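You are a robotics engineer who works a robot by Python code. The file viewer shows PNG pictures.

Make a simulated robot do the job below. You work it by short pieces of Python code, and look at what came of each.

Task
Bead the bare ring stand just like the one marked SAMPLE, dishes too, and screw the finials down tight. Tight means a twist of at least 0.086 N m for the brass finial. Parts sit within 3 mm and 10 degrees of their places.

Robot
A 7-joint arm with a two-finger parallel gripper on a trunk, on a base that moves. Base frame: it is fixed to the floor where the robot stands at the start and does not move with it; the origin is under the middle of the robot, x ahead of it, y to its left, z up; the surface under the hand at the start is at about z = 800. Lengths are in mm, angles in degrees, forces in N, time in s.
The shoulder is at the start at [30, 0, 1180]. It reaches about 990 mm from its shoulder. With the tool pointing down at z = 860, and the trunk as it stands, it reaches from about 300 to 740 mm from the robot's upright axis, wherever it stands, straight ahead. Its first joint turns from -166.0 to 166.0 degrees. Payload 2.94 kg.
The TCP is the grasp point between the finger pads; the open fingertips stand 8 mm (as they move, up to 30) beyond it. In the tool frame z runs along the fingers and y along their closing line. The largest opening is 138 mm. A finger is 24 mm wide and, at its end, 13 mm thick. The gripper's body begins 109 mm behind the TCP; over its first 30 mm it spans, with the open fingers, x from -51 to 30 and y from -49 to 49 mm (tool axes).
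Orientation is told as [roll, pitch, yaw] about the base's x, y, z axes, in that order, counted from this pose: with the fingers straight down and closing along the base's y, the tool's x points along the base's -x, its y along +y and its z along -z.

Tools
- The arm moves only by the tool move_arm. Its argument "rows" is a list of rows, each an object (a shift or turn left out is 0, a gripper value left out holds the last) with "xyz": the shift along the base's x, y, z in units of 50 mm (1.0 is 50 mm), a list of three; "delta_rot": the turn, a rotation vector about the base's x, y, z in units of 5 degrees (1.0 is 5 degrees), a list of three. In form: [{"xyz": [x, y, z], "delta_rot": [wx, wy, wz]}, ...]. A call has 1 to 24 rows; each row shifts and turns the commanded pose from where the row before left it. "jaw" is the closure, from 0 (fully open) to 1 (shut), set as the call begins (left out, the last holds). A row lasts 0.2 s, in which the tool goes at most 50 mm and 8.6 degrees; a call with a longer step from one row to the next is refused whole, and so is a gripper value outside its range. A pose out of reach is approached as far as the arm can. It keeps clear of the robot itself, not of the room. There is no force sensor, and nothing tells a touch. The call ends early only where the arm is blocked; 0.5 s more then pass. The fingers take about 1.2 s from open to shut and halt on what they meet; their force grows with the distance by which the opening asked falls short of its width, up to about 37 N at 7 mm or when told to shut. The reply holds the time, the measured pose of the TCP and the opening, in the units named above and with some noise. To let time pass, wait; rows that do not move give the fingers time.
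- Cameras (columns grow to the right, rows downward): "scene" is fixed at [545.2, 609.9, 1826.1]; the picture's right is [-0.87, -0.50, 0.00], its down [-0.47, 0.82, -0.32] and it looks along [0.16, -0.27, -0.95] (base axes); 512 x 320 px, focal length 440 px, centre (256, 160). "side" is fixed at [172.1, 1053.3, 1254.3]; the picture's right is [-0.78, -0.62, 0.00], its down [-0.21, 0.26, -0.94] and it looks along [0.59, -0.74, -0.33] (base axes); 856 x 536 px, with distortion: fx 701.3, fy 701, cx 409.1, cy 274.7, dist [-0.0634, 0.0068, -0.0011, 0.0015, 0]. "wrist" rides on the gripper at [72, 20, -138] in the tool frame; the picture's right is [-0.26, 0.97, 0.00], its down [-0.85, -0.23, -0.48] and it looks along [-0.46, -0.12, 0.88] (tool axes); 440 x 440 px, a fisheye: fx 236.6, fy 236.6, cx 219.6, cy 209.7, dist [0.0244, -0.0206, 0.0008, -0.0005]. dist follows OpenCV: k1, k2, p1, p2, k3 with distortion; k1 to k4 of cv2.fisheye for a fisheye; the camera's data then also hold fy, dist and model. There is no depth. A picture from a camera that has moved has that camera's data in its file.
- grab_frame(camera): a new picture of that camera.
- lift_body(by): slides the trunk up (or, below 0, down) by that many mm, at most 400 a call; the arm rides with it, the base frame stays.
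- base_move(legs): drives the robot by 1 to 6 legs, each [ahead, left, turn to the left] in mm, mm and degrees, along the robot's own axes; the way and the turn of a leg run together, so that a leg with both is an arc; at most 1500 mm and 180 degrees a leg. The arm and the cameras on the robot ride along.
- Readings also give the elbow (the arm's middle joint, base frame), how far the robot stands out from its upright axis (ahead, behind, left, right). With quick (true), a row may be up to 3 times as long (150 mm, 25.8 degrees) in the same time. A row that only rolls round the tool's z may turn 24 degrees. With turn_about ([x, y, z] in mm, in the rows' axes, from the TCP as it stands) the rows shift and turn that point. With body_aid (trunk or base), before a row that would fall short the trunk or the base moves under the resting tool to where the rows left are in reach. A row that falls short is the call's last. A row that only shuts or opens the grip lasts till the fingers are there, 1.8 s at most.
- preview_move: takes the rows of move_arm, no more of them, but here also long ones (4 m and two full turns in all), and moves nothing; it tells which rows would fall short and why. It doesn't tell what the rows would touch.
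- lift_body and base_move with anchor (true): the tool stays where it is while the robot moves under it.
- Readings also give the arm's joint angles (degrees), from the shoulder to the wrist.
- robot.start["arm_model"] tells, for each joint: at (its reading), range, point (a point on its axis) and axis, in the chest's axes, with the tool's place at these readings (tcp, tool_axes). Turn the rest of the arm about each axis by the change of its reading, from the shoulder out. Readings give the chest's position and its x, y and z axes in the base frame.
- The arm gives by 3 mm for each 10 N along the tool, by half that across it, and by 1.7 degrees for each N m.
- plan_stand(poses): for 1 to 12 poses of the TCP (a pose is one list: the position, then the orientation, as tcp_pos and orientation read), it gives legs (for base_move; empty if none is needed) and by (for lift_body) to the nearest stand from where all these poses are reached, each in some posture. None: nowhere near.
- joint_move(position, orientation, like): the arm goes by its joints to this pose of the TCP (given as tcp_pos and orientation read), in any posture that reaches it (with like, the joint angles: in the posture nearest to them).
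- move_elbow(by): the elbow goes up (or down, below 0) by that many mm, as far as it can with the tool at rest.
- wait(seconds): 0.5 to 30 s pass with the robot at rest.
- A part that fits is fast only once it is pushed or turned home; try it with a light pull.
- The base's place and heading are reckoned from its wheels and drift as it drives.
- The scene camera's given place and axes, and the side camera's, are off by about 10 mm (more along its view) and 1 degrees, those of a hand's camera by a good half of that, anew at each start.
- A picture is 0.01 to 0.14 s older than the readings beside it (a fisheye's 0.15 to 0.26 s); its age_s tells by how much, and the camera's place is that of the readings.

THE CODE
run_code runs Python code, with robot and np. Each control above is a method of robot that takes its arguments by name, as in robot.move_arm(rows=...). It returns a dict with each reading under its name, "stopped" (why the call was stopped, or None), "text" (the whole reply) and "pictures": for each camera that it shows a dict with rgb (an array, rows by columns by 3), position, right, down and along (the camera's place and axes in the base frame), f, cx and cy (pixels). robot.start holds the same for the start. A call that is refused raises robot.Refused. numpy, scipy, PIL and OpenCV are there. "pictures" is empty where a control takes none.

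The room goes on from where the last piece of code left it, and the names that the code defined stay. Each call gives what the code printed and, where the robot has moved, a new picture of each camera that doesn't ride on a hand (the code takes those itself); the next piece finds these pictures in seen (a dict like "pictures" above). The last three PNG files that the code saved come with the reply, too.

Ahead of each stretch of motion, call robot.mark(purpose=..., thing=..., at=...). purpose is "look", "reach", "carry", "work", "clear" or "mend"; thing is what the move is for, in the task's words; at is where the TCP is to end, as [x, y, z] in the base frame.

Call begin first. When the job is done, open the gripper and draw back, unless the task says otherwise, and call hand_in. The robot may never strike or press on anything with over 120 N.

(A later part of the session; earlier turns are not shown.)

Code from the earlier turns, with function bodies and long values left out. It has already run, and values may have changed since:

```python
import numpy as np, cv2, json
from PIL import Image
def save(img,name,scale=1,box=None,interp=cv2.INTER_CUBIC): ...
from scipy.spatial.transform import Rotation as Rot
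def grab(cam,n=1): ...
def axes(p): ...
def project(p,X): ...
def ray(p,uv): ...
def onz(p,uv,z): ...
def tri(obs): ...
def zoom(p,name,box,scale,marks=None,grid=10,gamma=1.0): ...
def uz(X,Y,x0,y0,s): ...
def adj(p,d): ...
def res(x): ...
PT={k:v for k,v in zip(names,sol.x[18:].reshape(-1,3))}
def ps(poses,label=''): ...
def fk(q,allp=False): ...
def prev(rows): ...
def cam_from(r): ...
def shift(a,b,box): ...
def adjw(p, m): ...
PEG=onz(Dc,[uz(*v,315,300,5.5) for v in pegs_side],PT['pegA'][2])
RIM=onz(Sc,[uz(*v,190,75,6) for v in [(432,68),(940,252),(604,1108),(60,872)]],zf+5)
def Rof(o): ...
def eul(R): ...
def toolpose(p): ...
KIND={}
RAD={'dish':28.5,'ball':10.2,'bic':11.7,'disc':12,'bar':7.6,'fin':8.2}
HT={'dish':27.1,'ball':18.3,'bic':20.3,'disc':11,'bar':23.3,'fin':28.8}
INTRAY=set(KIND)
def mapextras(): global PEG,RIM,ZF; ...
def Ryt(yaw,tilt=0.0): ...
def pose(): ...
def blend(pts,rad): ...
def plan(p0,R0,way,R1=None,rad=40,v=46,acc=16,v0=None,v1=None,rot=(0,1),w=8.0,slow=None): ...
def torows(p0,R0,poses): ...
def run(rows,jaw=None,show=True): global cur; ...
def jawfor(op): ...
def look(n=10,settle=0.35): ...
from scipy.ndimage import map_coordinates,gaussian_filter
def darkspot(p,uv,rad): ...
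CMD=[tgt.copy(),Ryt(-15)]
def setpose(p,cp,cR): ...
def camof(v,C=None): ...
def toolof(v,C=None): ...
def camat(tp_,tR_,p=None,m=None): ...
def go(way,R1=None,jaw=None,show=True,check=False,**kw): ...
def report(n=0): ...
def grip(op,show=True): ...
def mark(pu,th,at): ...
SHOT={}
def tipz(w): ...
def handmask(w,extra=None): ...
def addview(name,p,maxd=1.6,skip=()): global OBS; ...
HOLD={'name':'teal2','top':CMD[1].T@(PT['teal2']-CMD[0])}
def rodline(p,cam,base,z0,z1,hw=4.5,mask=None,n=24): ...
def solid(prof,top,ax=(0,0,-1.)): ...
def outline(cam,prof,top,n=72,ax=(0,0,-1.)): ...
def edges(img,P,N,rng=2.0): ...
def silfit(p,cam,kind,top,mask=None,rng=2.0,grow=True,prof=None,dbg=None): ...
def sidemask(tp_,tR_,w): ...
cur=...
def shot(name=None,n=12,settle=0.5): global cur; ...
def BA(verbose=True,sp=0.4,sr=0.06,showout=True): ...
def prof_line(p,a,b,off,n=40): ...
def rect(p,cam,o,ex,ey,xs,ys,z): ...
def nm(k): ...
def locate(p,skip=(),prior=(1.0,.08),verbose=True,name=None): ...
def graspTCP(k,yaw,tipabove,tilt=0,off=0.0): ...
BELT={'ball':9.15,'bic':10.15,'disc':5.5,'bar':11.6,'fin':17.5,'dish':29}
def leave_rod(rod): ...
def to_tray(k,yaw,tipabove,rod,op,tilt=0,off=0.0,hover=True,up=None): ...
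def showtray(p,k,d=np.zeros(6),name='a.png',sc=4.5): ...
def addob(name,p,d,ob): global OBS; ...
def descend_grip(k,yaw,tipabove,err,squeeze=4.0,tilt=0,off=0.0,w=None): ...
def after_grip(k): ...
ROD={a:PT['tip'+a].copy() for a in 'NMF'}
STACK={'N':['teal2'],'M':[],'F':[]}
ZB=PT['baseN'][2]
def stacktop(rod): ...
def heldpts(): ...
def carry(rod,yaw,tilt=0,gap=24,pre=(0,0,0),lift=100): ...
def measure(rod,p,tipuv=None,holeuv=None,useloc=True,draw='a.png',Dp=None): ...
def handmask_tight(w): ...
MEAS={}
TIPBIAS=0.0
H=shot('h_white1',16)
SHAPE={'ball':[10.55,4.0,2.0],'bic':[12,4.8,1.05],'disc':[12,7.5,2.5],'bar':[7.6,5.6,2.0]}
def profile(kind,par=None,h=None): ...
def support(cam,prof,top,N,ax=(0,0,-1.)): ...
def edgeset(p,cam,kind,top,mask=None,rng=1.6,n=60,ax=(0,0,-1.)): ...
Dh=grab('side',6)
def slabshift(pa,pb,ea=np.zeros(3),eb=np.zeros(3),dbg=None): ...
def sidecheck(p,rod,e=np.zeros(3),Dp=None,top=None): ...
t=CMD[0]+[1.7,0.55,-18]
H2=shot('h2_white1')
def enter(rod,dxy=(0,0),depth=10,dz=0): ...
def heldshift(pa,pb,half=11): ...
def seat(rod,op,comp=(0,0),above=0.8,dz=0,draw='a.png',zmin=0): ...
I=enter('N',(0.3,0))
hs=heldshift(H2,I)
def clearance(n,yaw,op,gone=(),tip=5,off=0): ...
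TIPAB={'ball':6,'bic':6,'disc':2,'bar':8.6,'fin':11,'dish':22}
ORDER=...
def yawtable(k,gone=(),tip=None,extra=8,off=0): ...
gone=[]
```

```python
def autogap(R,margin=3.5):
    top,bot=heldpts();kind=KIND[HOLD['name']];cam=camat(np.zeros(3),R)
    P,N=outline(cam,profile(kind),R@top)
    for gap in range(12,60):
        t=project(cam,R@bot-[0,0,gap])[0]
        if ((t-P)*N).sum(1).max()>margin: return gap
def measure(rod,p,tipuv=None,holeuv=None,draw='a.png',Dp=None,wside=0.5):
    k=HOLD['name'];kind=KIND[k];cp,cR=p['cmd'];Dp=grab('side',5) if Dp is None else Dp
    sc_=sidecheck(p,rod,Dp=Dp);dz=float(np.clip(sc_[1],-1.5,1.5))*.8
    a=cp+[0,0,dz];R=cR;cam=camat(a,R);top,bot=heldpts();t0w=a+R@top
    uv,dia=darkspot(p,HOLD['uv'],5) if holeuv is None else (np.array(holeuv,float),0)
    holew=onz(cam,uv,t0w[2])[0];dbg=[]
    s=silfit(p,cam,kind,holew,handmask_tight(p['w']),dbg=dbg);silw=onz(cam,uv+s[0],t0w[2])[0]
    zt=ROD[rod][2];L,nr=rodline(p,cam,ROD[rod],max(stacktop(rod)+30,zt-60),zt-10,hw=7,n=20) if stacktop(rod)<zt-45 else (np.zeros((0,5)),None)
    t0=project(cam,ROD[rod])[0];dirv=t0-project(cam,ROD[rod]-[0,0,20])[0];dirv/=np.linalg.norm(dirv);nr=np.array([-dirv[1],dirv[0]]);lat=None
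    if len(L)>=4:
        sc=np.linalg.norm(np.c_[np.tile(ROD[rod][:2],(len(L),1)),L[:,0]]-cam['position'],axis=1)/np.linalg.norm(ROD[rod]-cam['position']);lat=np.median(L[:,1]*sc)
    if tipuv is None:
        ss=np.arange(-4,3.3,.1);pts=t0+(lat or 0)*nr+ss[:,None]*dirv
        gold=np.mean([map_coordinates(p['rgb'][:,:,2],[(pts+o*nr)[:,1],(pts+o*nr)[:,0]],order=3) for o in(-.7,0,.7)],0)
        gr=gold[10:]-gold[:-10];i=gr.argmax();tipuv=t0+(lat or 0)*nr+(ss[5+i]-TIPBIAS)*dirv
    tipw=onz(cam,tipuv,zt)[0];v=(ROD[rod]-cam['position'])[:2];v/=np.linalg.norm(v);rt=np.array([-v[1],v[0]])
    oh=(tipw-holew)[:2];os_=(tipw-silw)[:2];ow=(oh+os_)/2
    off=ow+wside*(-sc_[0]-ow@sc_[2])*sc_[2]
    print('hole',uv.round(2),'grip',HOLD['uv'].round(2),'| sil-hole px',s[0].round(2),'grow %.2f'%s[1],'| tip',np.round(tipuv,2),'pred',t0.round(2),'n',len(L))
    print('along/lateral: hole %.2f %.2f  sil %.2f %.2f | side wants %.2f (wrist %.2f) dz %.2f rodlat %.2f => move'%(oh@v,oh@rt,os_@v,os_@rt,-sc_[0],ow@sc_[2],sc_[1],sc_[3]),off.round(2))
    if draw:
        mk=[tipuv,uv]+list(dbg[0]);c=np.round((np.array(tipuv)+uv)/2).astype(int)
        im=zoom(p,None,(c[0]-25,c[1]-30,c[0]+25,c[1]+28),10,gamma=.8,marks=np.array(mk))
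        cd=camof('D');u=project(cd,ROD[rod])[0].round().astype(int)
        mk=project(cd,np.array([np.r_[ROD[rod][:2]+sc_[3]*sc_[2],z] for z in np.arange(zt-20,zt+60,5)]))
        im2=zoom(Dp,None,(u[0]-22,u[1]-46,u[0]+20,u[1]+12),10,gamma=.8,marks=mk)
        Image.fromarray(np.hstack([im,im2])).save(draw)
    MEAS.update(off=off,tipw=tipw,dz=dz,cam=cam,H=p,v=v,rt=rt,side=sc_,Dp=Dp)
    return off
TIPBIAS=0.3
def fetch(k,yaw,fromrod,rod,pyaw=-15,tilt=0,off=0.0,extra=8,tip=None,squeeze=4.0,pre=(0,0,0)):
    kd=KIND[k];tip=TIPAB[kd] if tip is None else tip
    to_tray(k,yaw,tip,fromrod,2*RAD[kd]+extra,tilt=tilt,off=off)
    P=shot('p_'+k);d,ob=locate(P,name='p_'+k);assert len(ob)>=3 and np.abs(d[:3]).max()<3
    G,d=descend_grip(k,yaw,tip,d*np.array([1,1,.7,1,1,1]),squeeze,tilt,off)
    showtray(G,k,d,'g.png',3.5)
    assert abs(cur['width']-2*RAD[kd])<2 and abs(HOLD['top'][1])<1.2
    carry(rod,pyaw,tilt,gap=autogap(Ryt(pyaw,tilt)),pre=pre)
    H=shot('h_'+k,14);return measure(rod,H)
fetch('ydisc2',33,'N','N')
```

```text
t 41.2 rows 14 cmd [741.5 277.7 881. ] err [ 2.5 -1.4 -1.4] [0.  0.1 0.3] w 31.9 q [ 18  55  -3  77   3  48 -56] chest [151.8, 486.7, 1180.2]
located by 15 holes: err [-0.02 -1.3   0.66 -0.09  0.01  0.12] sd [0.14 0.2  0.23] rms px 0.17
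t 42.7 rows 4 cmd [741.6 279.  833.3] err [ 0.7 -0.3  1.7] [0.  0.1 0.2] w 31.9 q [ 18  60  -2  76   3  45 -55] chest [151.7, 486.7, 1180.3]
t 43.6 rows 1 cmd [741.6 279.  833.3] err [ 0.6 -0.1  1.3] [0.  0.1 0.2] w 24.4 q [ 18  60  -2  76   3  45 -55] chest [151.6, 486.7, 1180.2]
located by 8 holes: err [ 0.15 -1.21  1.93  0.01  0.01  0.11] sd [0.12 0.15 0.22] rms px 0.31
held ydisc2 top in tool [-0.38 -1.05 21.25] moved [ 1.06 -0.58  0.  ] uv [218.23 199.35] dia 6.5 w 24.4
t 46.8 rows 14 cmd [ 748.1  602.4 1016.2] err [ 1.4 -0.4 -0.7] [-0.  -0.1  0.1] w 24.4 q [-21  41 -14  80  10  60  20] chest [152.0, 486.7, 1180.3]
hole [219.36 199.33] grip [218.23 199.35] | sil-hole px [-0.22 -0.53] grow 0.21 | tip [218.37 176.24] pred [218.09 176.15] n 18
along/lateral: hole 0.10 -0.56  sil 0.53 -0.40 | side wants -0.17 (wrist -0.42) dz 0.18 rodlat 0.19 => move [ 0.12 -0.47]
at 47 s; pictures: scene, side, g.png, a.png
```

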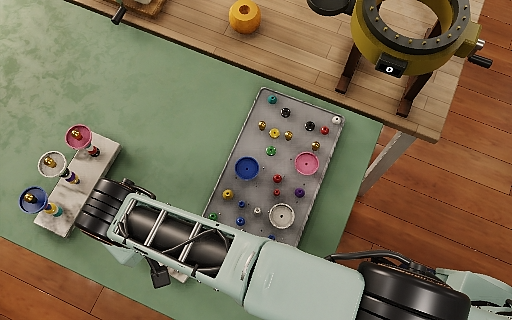

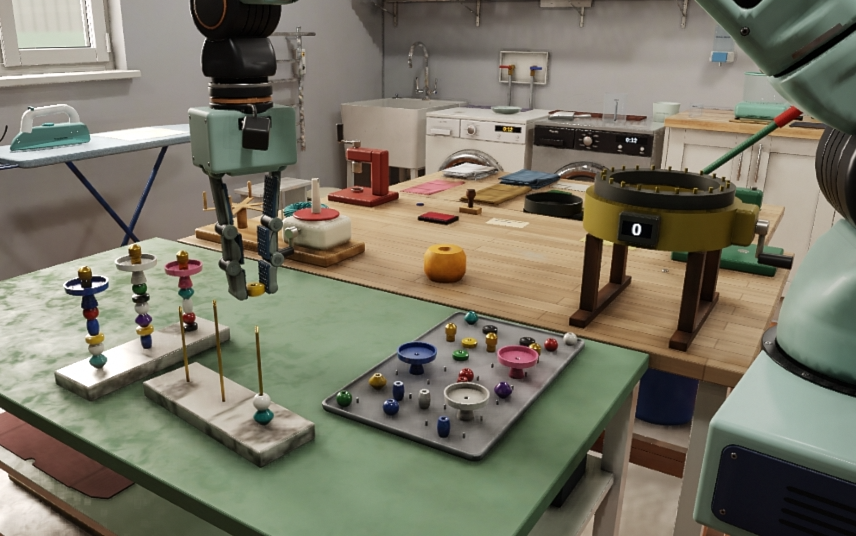

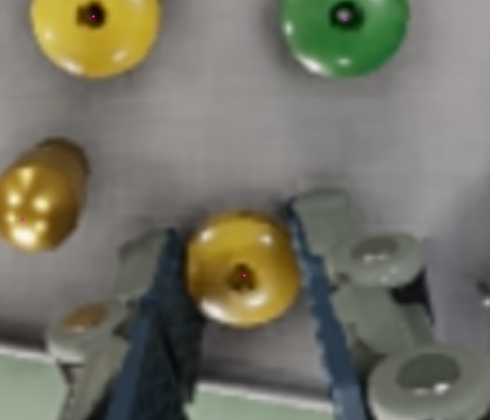

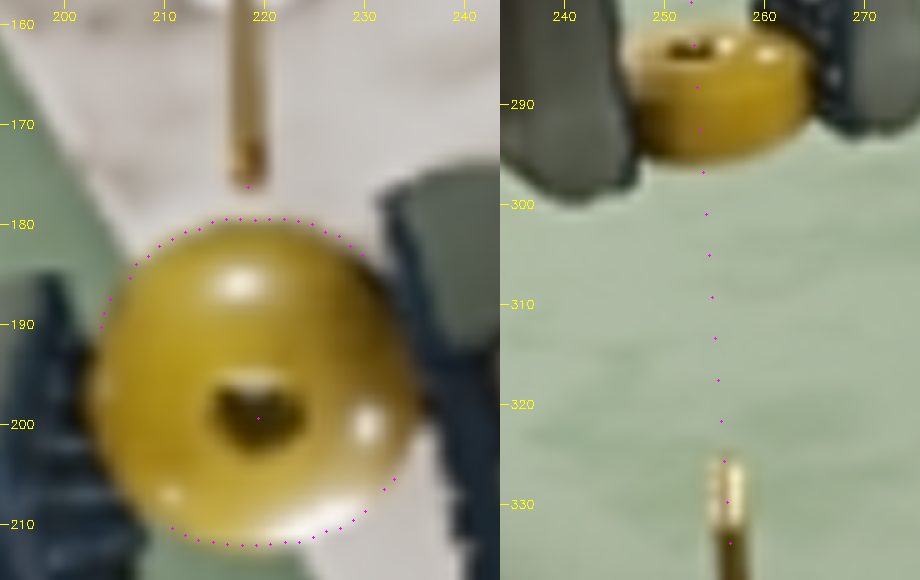

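```python
TIPAB['disc']=2.6
def thread(rod,op,extra=(0,0),comp=None,zmin=0,depth=None):
    k=HOLD['name'];I=enter(rod,MEAS['off']+np.array(extra),depth=depth or 10,dz=MEAS['dz']);hs=heldshift(MEAS['H'],I);print('shift in grip',hs)
    if np.abs(hs).max()>0.9:
        zoom(I,'s.png',(180,150,260,230),8);raise RuntimeError('bead shifted')
    run_=ROD[rod][2]-stacktop(rod)
    seat(rod,op,comp=np.array(COMP[rod] if comp is None else comp)*run_/100,dz=MEAS['dz'],draw='s.png',zmin=zmin)
COMP={'N':(0.2,0.6),'M':(0.2,0.5),'F':(0.2,0.5)}
def after_grip(k):
    G=shot('g_'+k,settle=0);INTRAY.discard(k);kd=KIND[k]
    d,ob=locate(G,name='g_'+k);d=d-np.array([0,0,.6,0,0,0])
    a=G['cmd'][0]+d[:3];R=Rot.from_rotvec(np.radians(d[3:])).as_matrix()@G['cmd'][1];cam=camat(a,R)
    t=R.T@(np.r_[PT[k][:2],ZF+HT[kd]+.3]-a);t[1]=0;topw=a+R@t
    uv,dia=darkspot(G,project(cam,topw)[0],5);th=R.T@(onz(cam,uv,topw[2])[0]-a)
    top=(t+th)/2;top[1]=0.05
    HOLD.update(name=k,top=top,uv=project(cam,a+R@top)[0],R=G['cmd'][1].copy(),G=G,w=cur['width'],ax=G['cmd'][1].T@np.array([0,0,-1.]))
    print('held',k,'top in tool: map',t.round(2),'hole',th.round(2),'w',cur['width'])
    return G,d
thread('N',30)
fetch('bbar1',-33,'N','N',extra=10)
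```

```text
t 49.0 rows 6 cmd [748.2 602.  967. ] err [ 1.4 -0.3 -0.5] [ 0.1 -0.1  0.1] w 24.4 q [-20  44 -13  82  11  55  19] chest [151.8, 486.6, 1180.3]
shift in grip [-0.19 -0.28]
t 50.6 rows 6 cmd [748.4 602.5 889.9] err [ 0.7 -0.9 -0.3] [ 0.  -0.2  0.1] w 24.4 q [-19  52 -11  83  12  47  18] chest [151.8, 486.7, 1180.3]
spring back [-0.1  0.1  0. ] w 29.4
t 53.8 rows 11 cmd [681.1 429.6 881. ] err [ 1.5 -1.   0.7] [ 0.  -0.1  0.4] w 25.6 q [ -4  44 -14 101  17  36  13] chest [152.0, 486.6, 1180.3]
located by 9 holes: err [ 0.02 -1.22  0.34  0.01  0.    0.07] sd [0.15 0.18 0.34] rms px 0.18
t 55.4 rows 4 cmd [681.1 430.8 839.5] err [-0.2 -0.5  1.2] [ 0.  -0.1  0.4] w 25.3 q [ -3  49 -12 100  18  32  13] chest [151.3, 486.7, 1180.4]
t 56.6 rows 1 cmd [681.1 430.8 839.5] err [ 0.2 -0.3  1. ] [-0.2  0.1  0.3] w 16.1 q [ -4  49 -12 100  18  32  13] chest [151.6, 486.7, 1180.3]
located by 8 holes: err [-0.54 -0.79  1.27 -0.01  0.04  0.07] sd [0.12 0.15 0.27] rms px 0.24
held bbar1 top in tool: map [-0.71  0.   12.86] hole [-0.1   0.65 12.86] w 16.1
t 59.4 rows 11 cmd [ 747.8  601.4 1005.8] err [-0.8 -1.5 -1.5] [0.1 0.2 0.1] w 16.1 q [-20  41 -12  80  10  60  20] chest [151.5, 486.1, 1179.5]
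hole [220.27 203.26] grip [219.81 204.23] | sil-hole px [-1.05  0.55] grow -0.24 | tip [220.29 180.63] pred [219.34 180.15] n 20
along/lateral: hole 1.21 0.49  sil 0.80 1.22 | side wants 1.72 (wrist 1.01) dz -0.53 rodlat 0.19 => move [1.51 0.54]
at 60 s; pictures: scene, side, s.png, g.png, a.png
```

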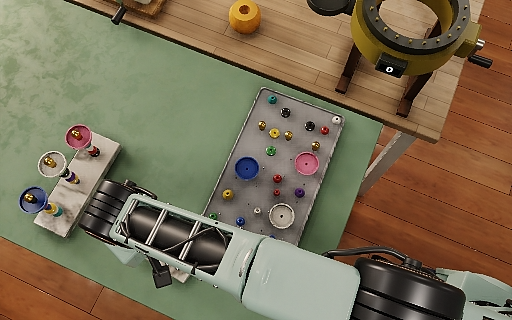

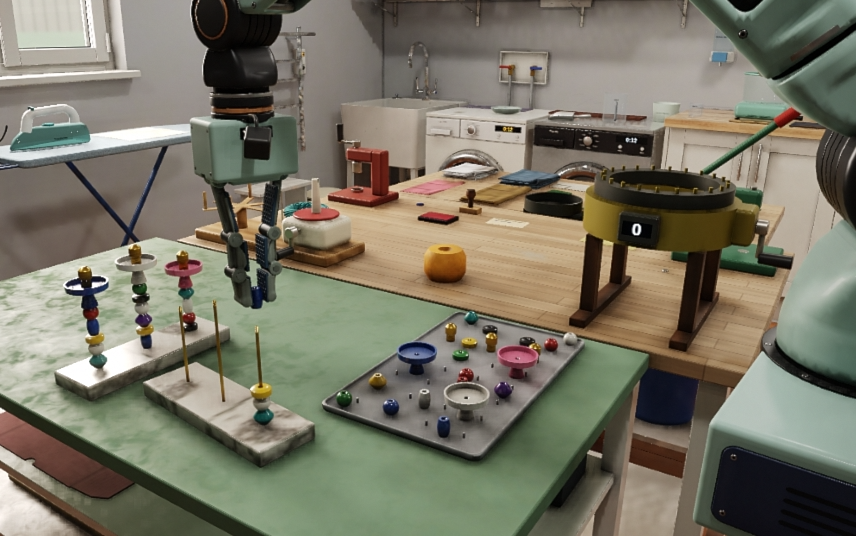

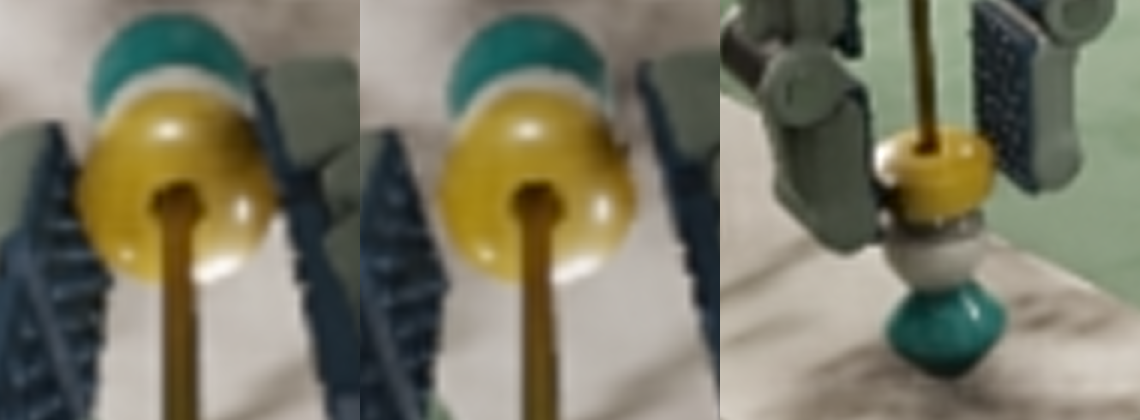

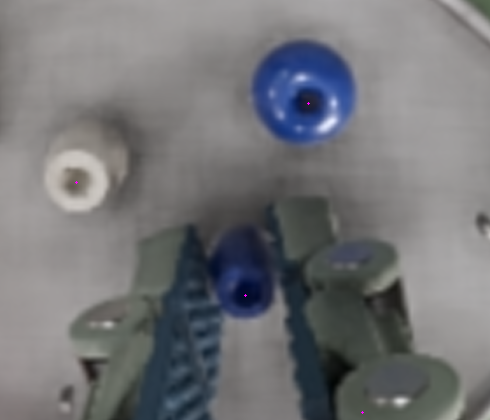

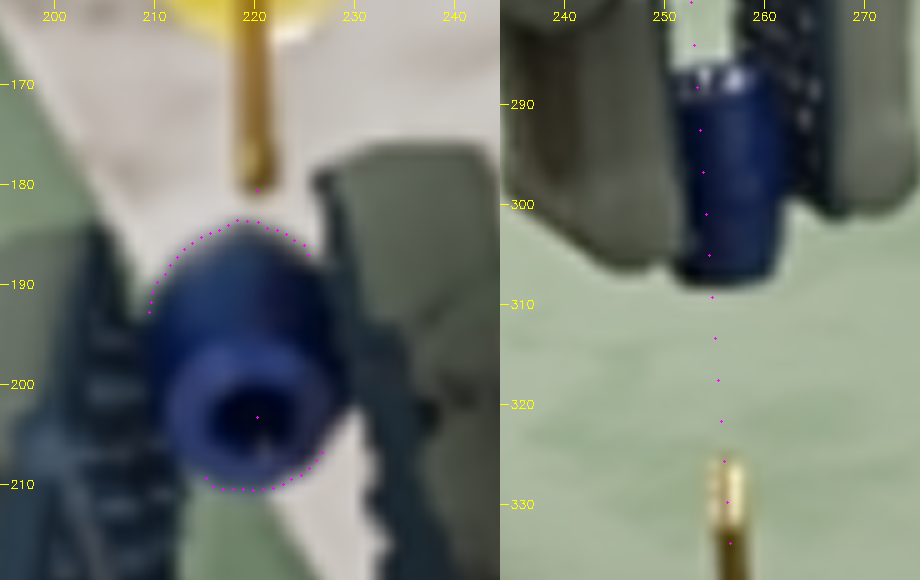

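```python
thread('N',29,extra=(0,0.15))
for off in(-5,-3,3,5): print(off,end=' ');yawtable('red2',off=off)
```

```text
t 61.4 rows 5 cmd [749.3 602.1 973.2] err [-1.4  1.   0.2] [0.3 0.4 0.1] w 16.1 q [-19  44 -12  81  10  56  20] chest [151.4, 486.2, 1179.5]
shift in grip [ 0.05 -0.09]
t 62.8 rows 6 cmd [749.5 602.5 906.1] err [-1.1 -0.4  0.6] [0.2 0.5 0.1] w 16.1 q [-19  50 -10  82  11  49  19] chest [151.2, 486.1, 1179.5]
spring back [ 0.3 -0.5  0.3] w 29.3
-5 red2    -90:3.6(peg) 60:4.5(peg) | at -15: -1.7 rbar
-3 red2    -90:1.6(peg) 60:3.8(rbar) | at -15: -1.5 peg
3 red2    75:4.4(peg) | at -15: -1.5 peg
5 red2    -3:1.9(peg) 81:4.8(rbar) | at -15: -1.0 peg
at 64 s; pictures: scene, side, s.png
```

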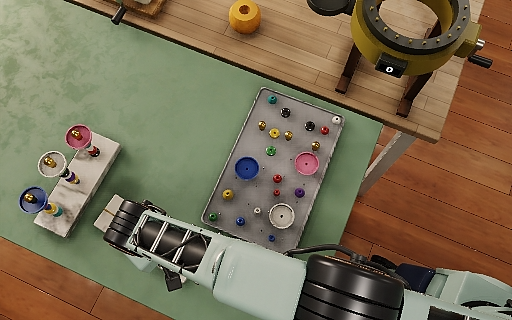

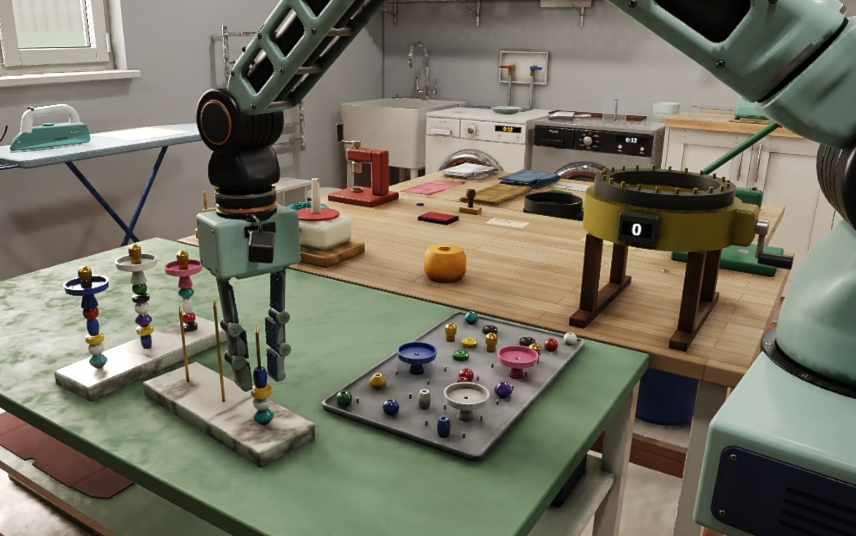

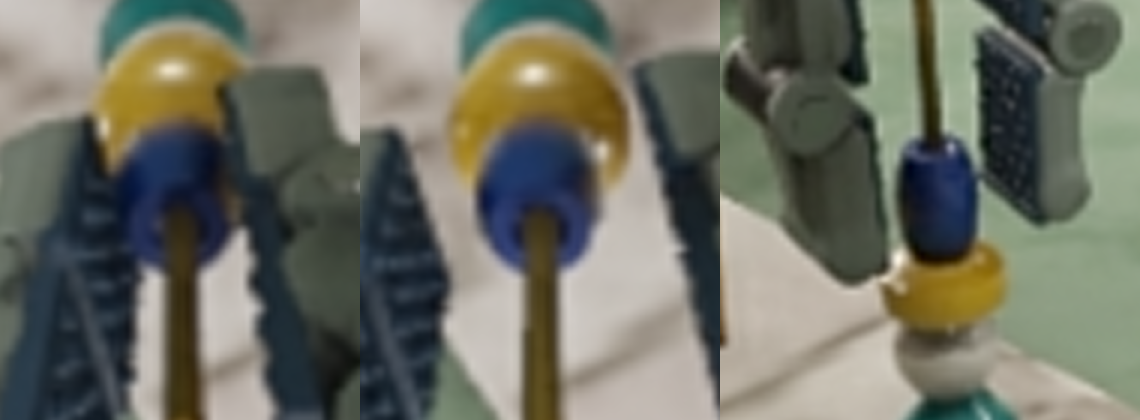

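```python
fetch('red2',66,'N','N',tip=6.4)
```

```text
t 67.2 rows 16 cmd [638.1 334.1 881. ] err [0.  1.5 0.8] [0.4 0.  0.1] w 29.3 q [ 22  41   5 106  -6  33 -80] chest [150.1, 486.3, 1180.6]
located by 9 holes: err [-0.66 -1.28  0.78 -0.02  0.01 -0.01] sd [0.19 0.19 0.31] rms px 0.25
t 68.9 rows 4 cmd [638.7 335.4 837.5] err [ 0.4 -0.6  0.5] [ 0.3 -0.   0. ] w 29.3 q [ 22  47   5 105  -7  28 -79] chest [150.1, 486.2, 1180.6]
t 69.8 rows 1 cmd [638.7 335.4 837.5] err [-0.7 -0.6  1.4] [ 0.3 -0.1  0.5] w 21.2 q [ 22  47   5 105  -7  28 -79] chest [150.0, 486.3, 1180.5]
located by 7 holes: err [ 0.2  -1.7   0.87 -0.01  0.01  0.31] sd [0.16 0.15 0.28] rms px 0.34
held red2 top in tool: map [-0.04  0.   16.16] hole [-0.98 -8.85 16.16] w 21.2
t 73.4 rows 16 cmd [ 747.7  601.4 1008.4] err [ 0.3 -0.1  0.5] [0.  0.  0.4] w 21.2 q [-19  41 -12  80   9  59  20] chest [151.3, 486.1, 1179.4]
hole [219.74 201.77] grip [219.81 202.27] | sil-hole px [-0.3   0.07] grow -0.13 | tip [220.61 179.91] pred [219.36 179.34] n 20
along/lateral: hole 0.96 1.14  sil 0.91 1.36 | side wants 1.51 (wrist 1.39) dz -0.91 rodlat 0.16 => move [1.46 0.69]
at 74 s; pictures: scene, side, g.png, a.png
```

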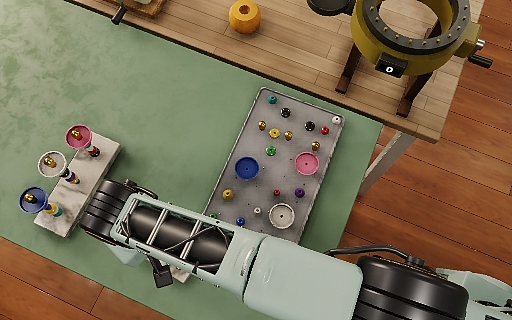

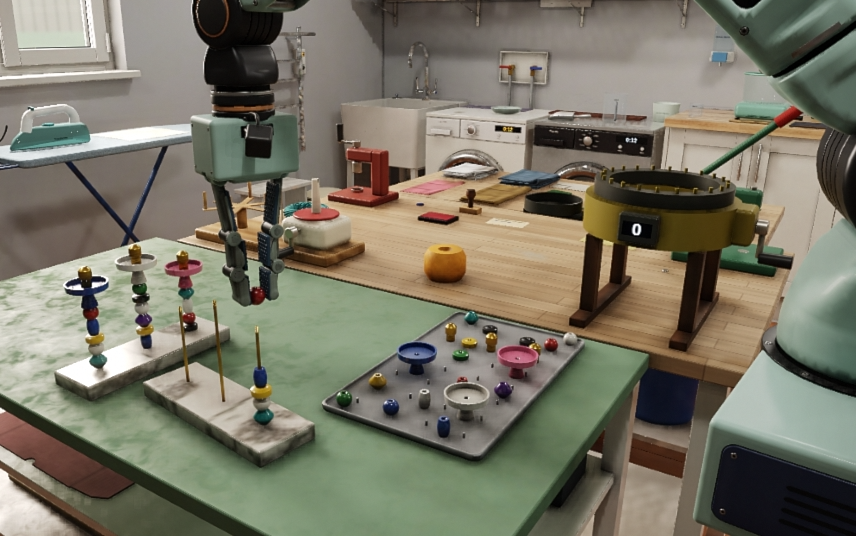

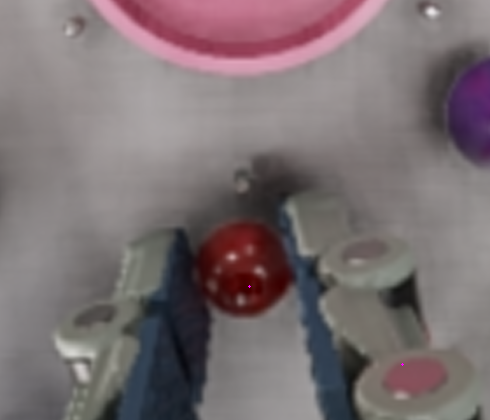

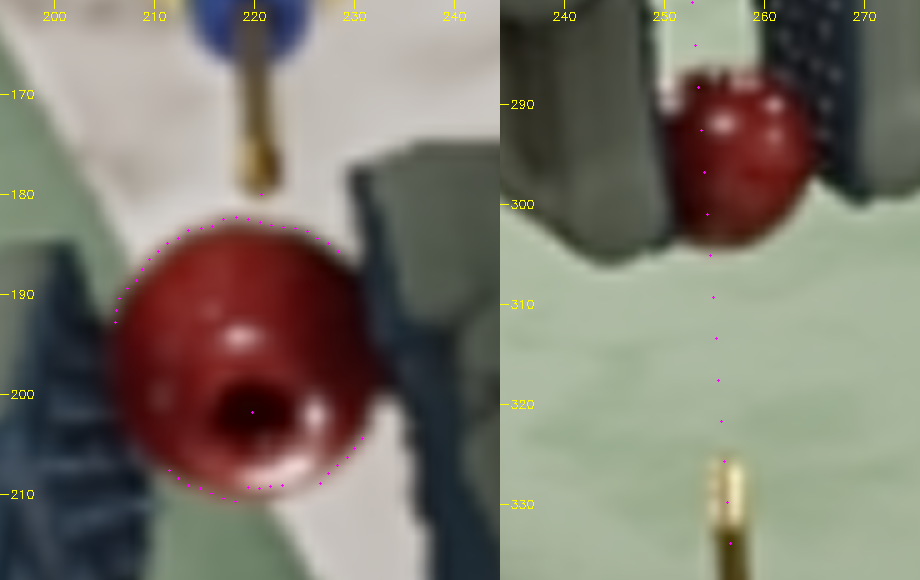

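```python
thread('N',27)
fetch('bbar2',-87,'N','M',extra=10,pre=(-0.7,-0.3,0))
```

```text
t 75.2 rows 5 cmd [749.2 602.1 971.1] err [ 0.6 -1.2  1. ] [ 0.1 -0.   0.4] w 21.2 q [-19  44 -11  82  10  55  20] chest [151.4, 486.2, 1179.3]
shift in grip [-0.09 -0.07]
t 76.8 rows 4 cmd [749.3 602.4 928. ] err [-0.2 -1.1 -0.4] [0.  0.  0.4] w 21.2 q [-19  48 -10  82  10  51  20] chest [151.3, 486.2, 1179.3]
spring back [0.6 0.7 1.1] w 27.4
t 80.8 rows 14 cmd [583.3 465.  881. ] err [ 0.5 -0.2 -0.9] [0.  0.  0.3] w 24.7 q [-17  36 -23 122  30  27  57] chest [152.3, 486.1, 1178.8]
located by 6 holes: err [ 1.55  0.58  0.07  0.   -0.01  0.03] sd [0.22 0.31 0.44] rms px 0.27
t 82.9 rows 4 cmd [581.8 464.4 839.7] err [1.  0.3 2.4] [ 0.1 -0.1  0.3] w 24.5 q [-13  42 -18 121  34  22  54] chest [152.2, 486.2, 1178.9]
t 84.1 rows 1 cmd [581.8 464.4 839.7] err [-0.6 -0.6  1.1] [ 0.1 -0.1  0.3] w 16.0 q [-13  42 -18 122  34  22  54] chest [152.3, 486.1, 1178.8]
located by 2 holes: err [ 0.62  0.05  0.38  0.   -0.01  0.  ] sd [0.46 0.36 0.71] rms px 0.03
held bbar2 top in tool: map [ 0.48  0.   12.16] hole [ 0.81 -0.46 12.16] w 16.0
t 87.6 rows 15 cmd [ 829.4  598.4 1016.5] err [ 0.4 -0.9  0.6] [-0.1 -0.2  0.1] w 16.0 q [-15  55 -11  53   9  73  20] chest [152.2, 486.0, 1178.8]
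hole [219.58 202.01] grip [219.44 203.38] | sil-hole px [-0.83  0.9 ] grow -0.17 | tip [219.38 179.97] pred [218.34 179.18] n 20
along/lateral: hole 1.33 0.17  sil 0.65 0.75 | side wants 0.79 (wrist 0.56) dz -1.58 rodlat 0.16 => move [1.16 0.01]
at 88 s; pictures: scene, side, s.png, g.png, a.png
```

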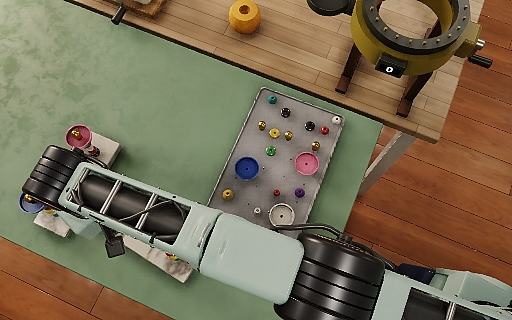

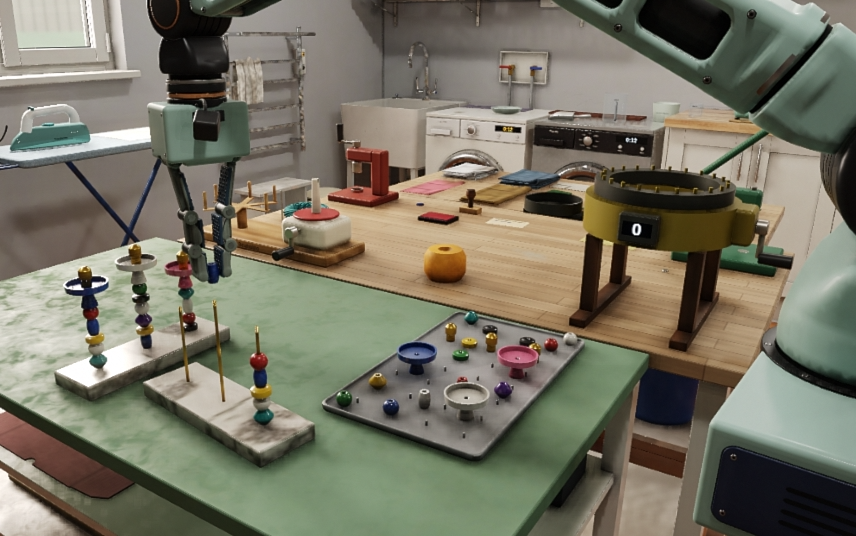

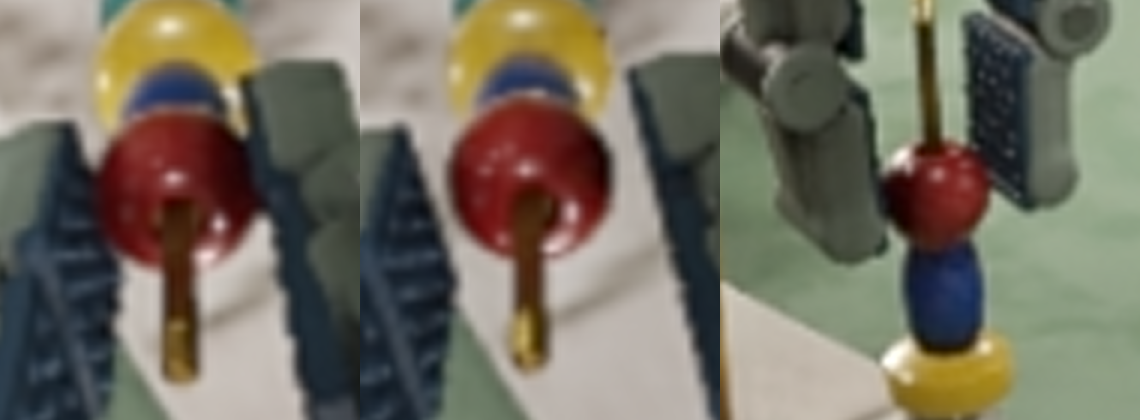

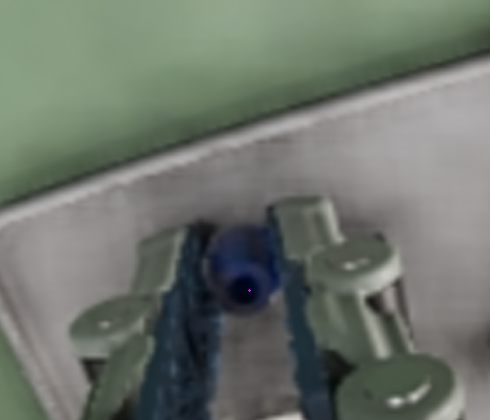

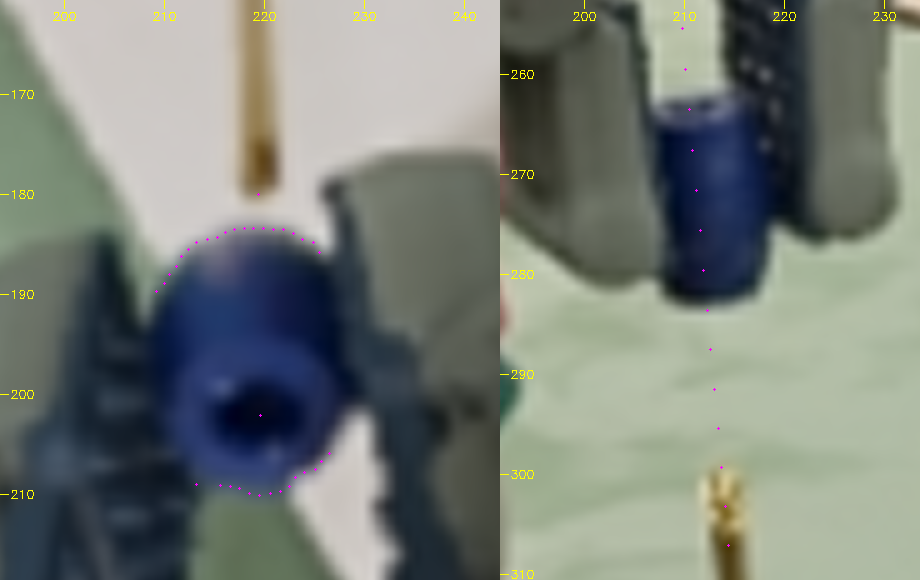

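```python
MEAS['off']=np.array([0.96,0.3]);MEAS['dz']=-1.4
thread('M',32)
PEG0=PEG.copy()
def updpegs():
    global PEG
    PEG=np.vstack([PEG0]+[np.r_[PT[k][:2],ZF+7] for k in KIND if k not in INTRAY])
updpegs()
gone=[];P_=PEG.copy()
for k,r in ORDER[4:13]:
    yawtable(k,gone);gone.append(k);PEG=np.vstack([PEG,np.r_[PT[k][:2],ZF+7]])
updpegs()
```

```text
t 89.4 rows 5 cmd [830.3 598.7 984.9] err [-0.7 -0.5 -0.4] [-0.1 -0.2  0.1] w 16.0 q [-15  57 -11  54  10  69  20] chest [152.4, 486.1, 1178.8]
shift in grip [0.3  0.13]
t 91.3 rows 8 cmd [830.6 599.4 857.8] err [ 0.6  0.3 -0.2] [-0.1 -0.1  0.1] w 16.0 q [-15  67 -10  55  10  58  20] chest [152.4, 486.0, 1178.8]
spring back [ 0.4 -0.1  0.2] w 32.1
ydisc1  -18:4.8(fin2^) 18:5.3(gdisc) | at -15: 4.4 gdisc
purple  -81:13.0(peg) | at -15: -1.5 peg
white2  72:18.7(red1) | at -15: 1.3 red1
black1  -48:16.6(rim) 6:13.7(rim) 72:6.1(teal1) | at -15: 11.5 rim
green   60:9.4(peg) | at -15: -1.5 peg
black2  -27:8.1(peg) 0:9.6(peg) 39:10.6(red1) | at -15: 8.0 peg
red1    -81:8.7(peg) -48:8.1(peg) -18:10.4(peg) 18:10.5(fin3) 48:16.2(peg) | at -15: 10.3 peg
wbar    -9:7.6(whiteD^) 18:12.3(whiteD^) | at -15: 5.1 whiteD^
teal1   -63:20.0() 72:16.6(peg) | at -15: 20.0
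at 92 s; pictures: scene, side, s.png
```

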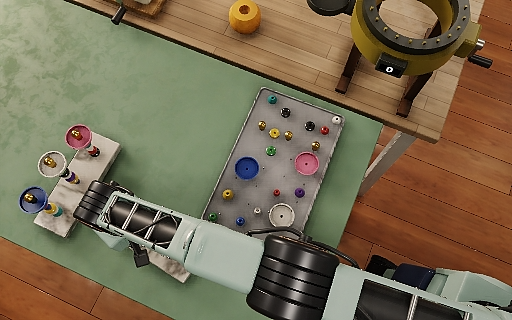

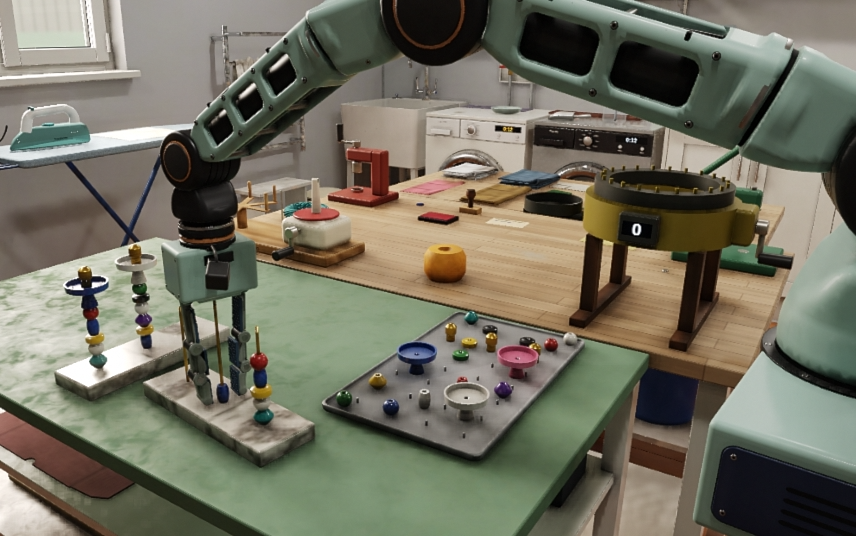

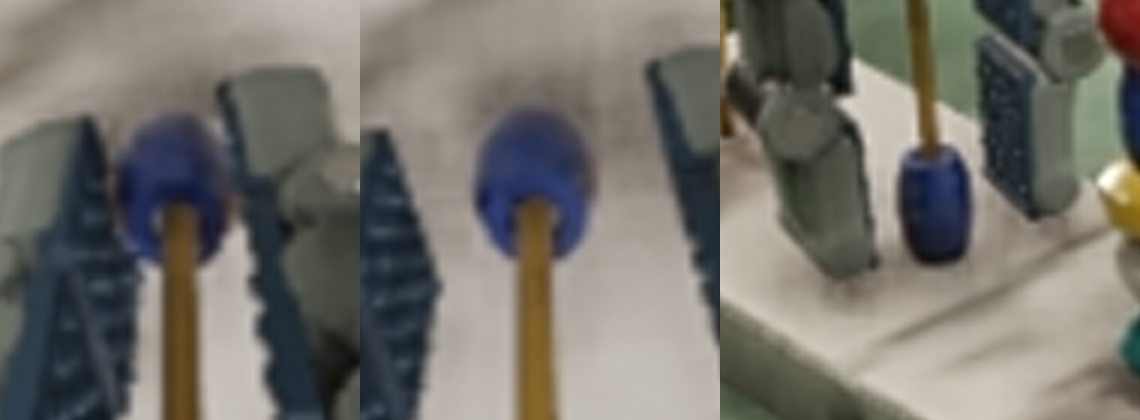

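```python
import re
src=None
_measure=measure
def measure2(rod,p,**kw):
    return _measure(rod,p,**kw)
fetch('ydisc1',18,'M','M',pre=(-1.0,-0.3,0))
```

```text
t 95.8 rows 16 cmd [699.4 234.1 881. ] err [-0.9 -1.2  0.4] [ 0.3 -0.1  0.3] w 32.1 q [ 23  52  -4  83   5  46 -48] chest [152.3, 486.1, 1178.4]
located by 13 holes: err [-1.48 -1.04  0.87  0.08  0.04  0.17] sd [0.15 0.22 0.25] rms px 0.23
t 97.4 rows 4 cmd [700.9 235.1 833.8] err [-0.1 -0.8  0.4] [-0.1 -0.1  0.3] w 32.1 q [ 23  57  -4  82   5  41 -47] chest [152.0, 486.2, 1178.4]
t 98.3 rows 1 cmd [700.9 235.1 833.8] err [ 0.1 -0.6  0. ] [ 0.  -0.1  0.3] w 24.4 q [ 23  57  -4  82   5  41 -47] chest [152.2, 486.2, 1178.4]
located by 9 holes: err [-0.98 -1.57  1.18  0.    0.05  0.14] sd [0.11 0.14 0.21] rms px 0.21
held ydisc1 top in tool: map [ 0.3   0.   21.11] hole [-2.21 -1.07 21.11] w 24.4
t 101.9 rows 16 cmd [ 828.1  598.8 1027.4] err [-0.5  1.   0.4] [0.1 0.1 0.4] w 24.4 q [-15  54 -11  53   9  74  20] chest [152.5, 486.2, 1179.0]
hole [219.1  199.24] grip [219.91 199.77] | sil-hole px [ 0.05 -0.44] grow 0.20 | tip [219.27 176.45] pred [218.59 175.76] n 20
along/lateral: hole 0.39 0.44  sil 0.74 0.40 | side wants 1.83 (wrist 0.48) dz 0.13 rodlat 0.16 => move [1.09 0.65]
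at 102 s; pictures: scene, side, g.png, a.png
```

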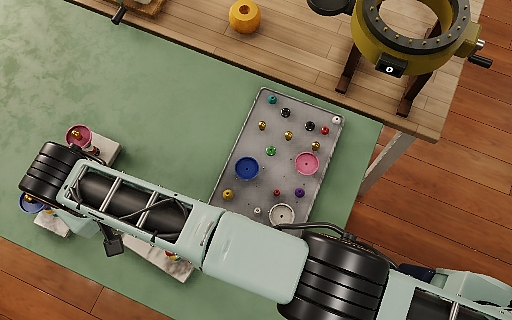

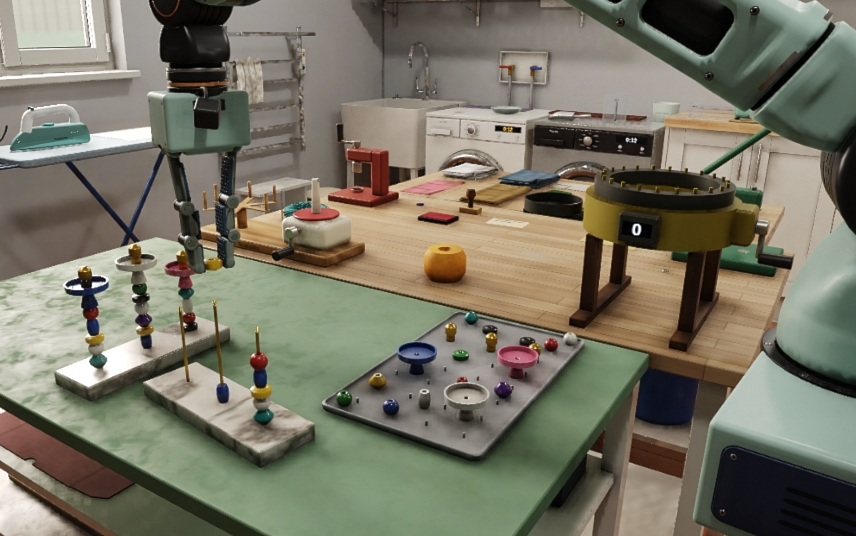

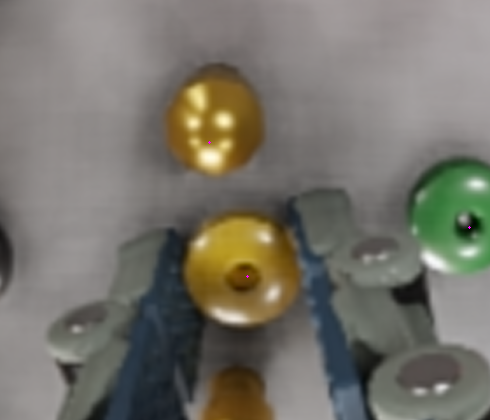

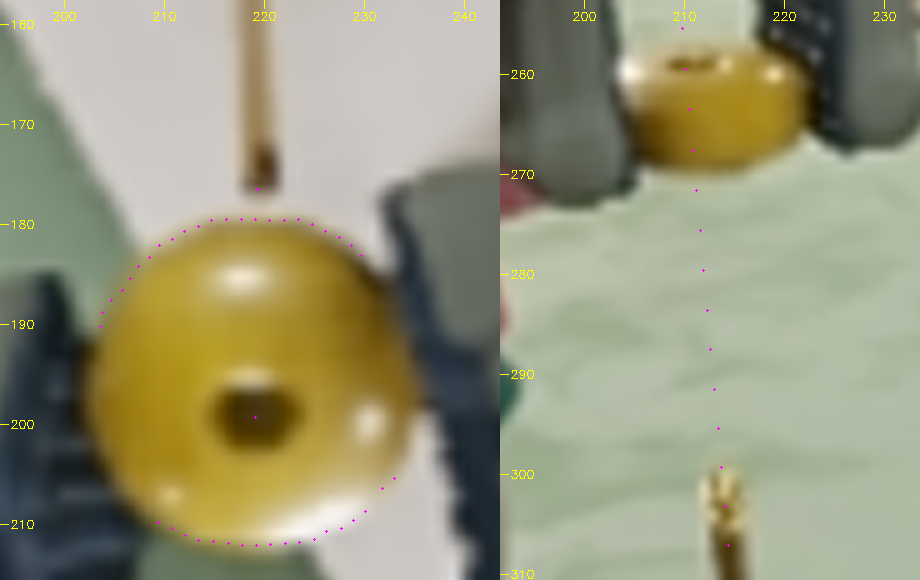

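```python
MEAS['off']=np.array([0.94,0.22])
thread('M',32);updpegs()
fetch('purple',-81,'M','M',pre=(-1.4,-0.4,0))
```

```text
t 103.9 rows 6 cmd [829.1 599.  978.3] err [-0.7 -0.6  1.2] [ 0.1 -0.   0.4] w 24.4 q [-15  57 -10  56  10  68  20] chest [152.4, 486.1, 1179.0]
shift in grip [ 0.03 -0.22]
t 105.7 rows 7 cmd [829.3 599.6 875.2] err [-0.4  0.1  2.3] [ 0.2 -0.1  0.4] w 24.4 q [-14  65  -9  57  10  59  20] chest [152.3, 486.1, 1179.0]
spring back [-0.2  0.  -0.5] w 31.5
t 109.7 rows 15 cmd [576.7 338.7 881. ] err [-1.1 -0.9 -0.4] [-0.   0.1 -0.1] w 31.5 q [  1  38 -22 118  28  29  36] chest [152.3, 486.1, 1178.5]
located by 9 holes: err [-1.12 -0.86 -0.14  0.03  0.   -0.03] sd [0.16 0.18 0.34] rms px 0.16
t 111.4 rows 4 cmd [577.8 339.5 837.9] err [-0.9 -0.6  1. ] [-0.   0.2 -0.1] w 31.5 q [  4  43 -18 117  31  24  34] chest [152.3, 486.1, 1178.5]
t 112.5 rows 1 cmd [577.8 339.5 837.9] err [-1.4 -0.9  0.4] [-0.   0.1 -0.1] w 24.3 q [  5  43 -18 117  32  24  33] chest [152.3, 486.1, 1178.5]
located by 7 holes: err [-1.31 -0.65  0.48  0.05 -0.01 -0.03] sd [0.18 0.15 0.34] rms px 0.28
held purple top in tool: map [-0.25  0.   14.17] hole [ 0.14 -0.04 14.17] w 24.3
t 116.0 rows 15 cmd [ 829.4  598.7 1021.8] err [-0.3 -2.   0.1] [-0.1 -0.3  0. ] w 24.3 q [-15  54 -10  52   9  74  21] chest [152.2, 486.0, 1178.5]
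hole [219.69 202.43] grip [219.67 202.97] | sil-hole px [-0.3  -0.77] grow -0.76 | tip [220.26 176.94] pred [218.03 176.75] n 20
along/lateral: hole -0.41 0.92  sil 0.19 1.13 | side wants 1.54 (wrist 1.01) dz -0.10 rodlat 0.17 => move [0.56 1.16]
at 116 s; pictures: scene, side, s.png, g.png, a.png
```

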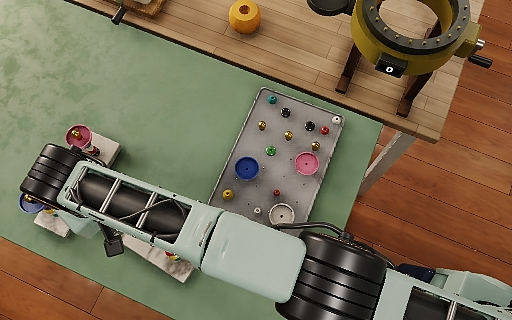

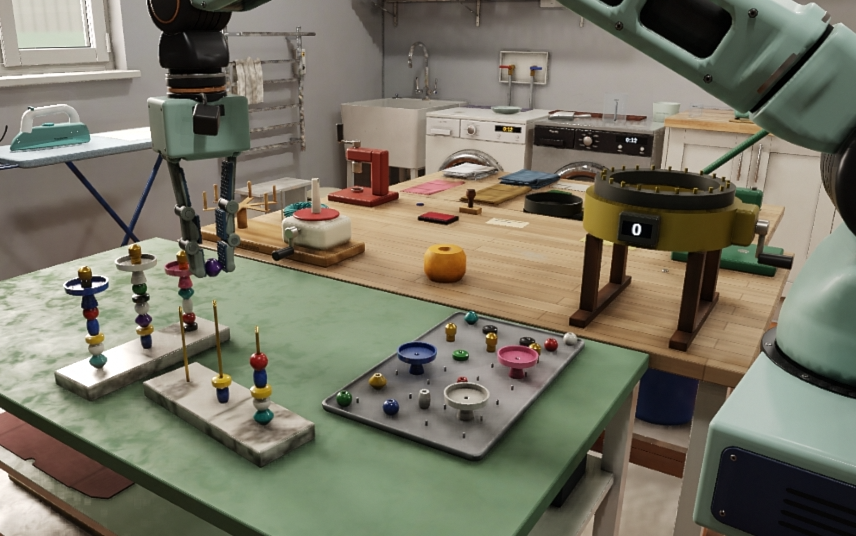

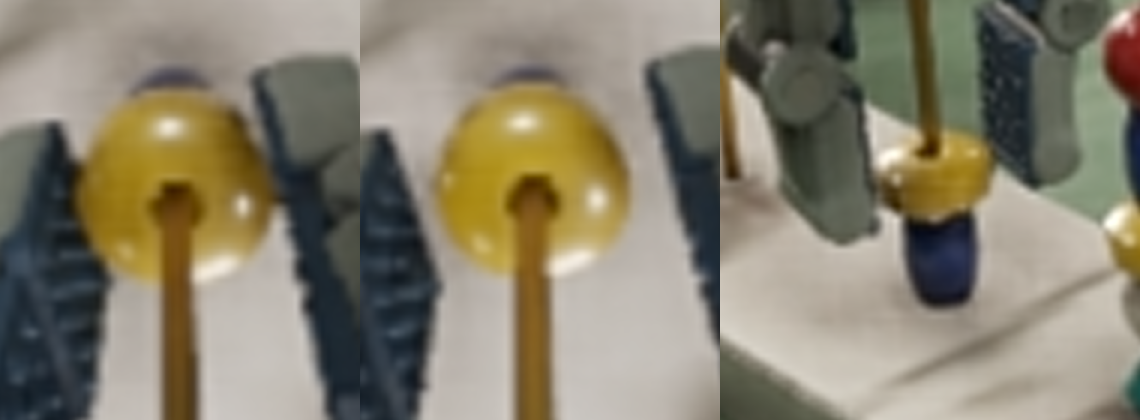

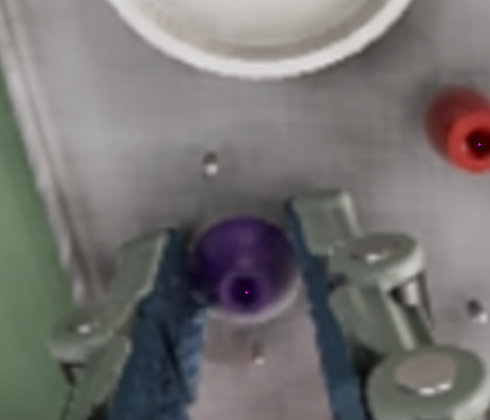

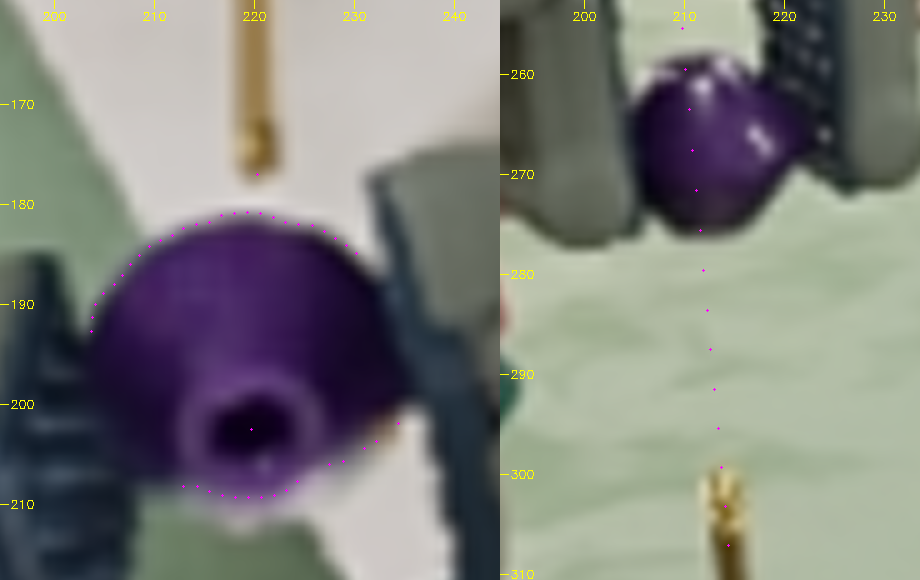

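```python
MEAS['off']=np.array([0.35,1.2])
thread('M',30);updpegs()
print(clearance('white2',-95,29,tip=6.8))
fetch('white2',-95,'M','M',tip=6.9,pre=(-1.5,-0.7,0))
```

```text
t 118.0 rows 6 cmd [829.8 599.9 981.9] err [-1.6 -1.9  0.5] [-0.1 -0.2 -0. ] w 24.3 q [-15  57 -10  55   9  69  21] chest [152.4, 486.1, 1178.5]
shift in grip [0.31 0.02]
t 119.7 rows 7 cmd [830.  600.4 888.8] err [-1.6 -0.7 -0.2] [-0.3  0.1  0. ] w 24.3 q [-15  64  -9  56   9  60  21] chest [152.2, 485.9, 1178.5]
spring back [0.1 0.3 0.1] w 30.0
(np.float64(16.15989897665797), 'red1')
t 124.4 rows 18 cmd [581.3 130.9 881. ] err [ 0.  -1.3  0. ] [ 0.1 -0.3  0.4] w 29.1 q [ 23  50 -26  94  30  43  31] chest [152.3, 486.1, 1179.3]
located by 6 holes: err [ 0.31 -0.78  1.4   0.   -0.02  0.11] sd [0.23 0.24 0.54] rms px 0.42
t 125.9 rows 4 cmd [581.  131.7 837.5] err [-0.3 -1.   1.9] [-0.  -0.3  0.4] w 28.8 q [ 24  54 -24  93  32  39  30] chest [151.1, 486.4, 1179.3]
t 127.0 rows 1 cmd [581.  131.7 837.5] err [-1.1 -0.7  0.8] [0.  0.1 0.4] w 21.1 q [ 24  55 -24  93  32  40  30] chest [151.2, 486.2, 1179.2]
located by 3 holes: err [-0.61 -0.47  1.38 -0.   -0.01  0.04] sd [0.31 0.32 0.7 ] rms px 0.51
held white2 top in tool: map [-0.23  0.   16.73] hole [-0.35 -0.09 16.73] w 21.1
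t 131.1 rows 18 cmd [ 829.3  599.  1020.4] err [-3.8 -1.6  0.6] [-0.2  0.1  0.2] w 21.1 q [-15  54 -11  53   9  73  21] chest [151.3, 486.0, 1179.2]
hole [219.53 200.98] grip [219.72 201.63] | sil-hole px [-0.42  0.11] grow 0.15 | tip [220.98 179.47] pred [217.75 177.97] n 20
along/lateral: hole 0.97 1.63  sil 0.89 1.92 | side wants 2.24 (wrist 1.85) dz -1.23 rodlat 0.17 => move [1.8  1.24]
at 132 s; pictures: scene, side, s.png, g.png, a.png
```

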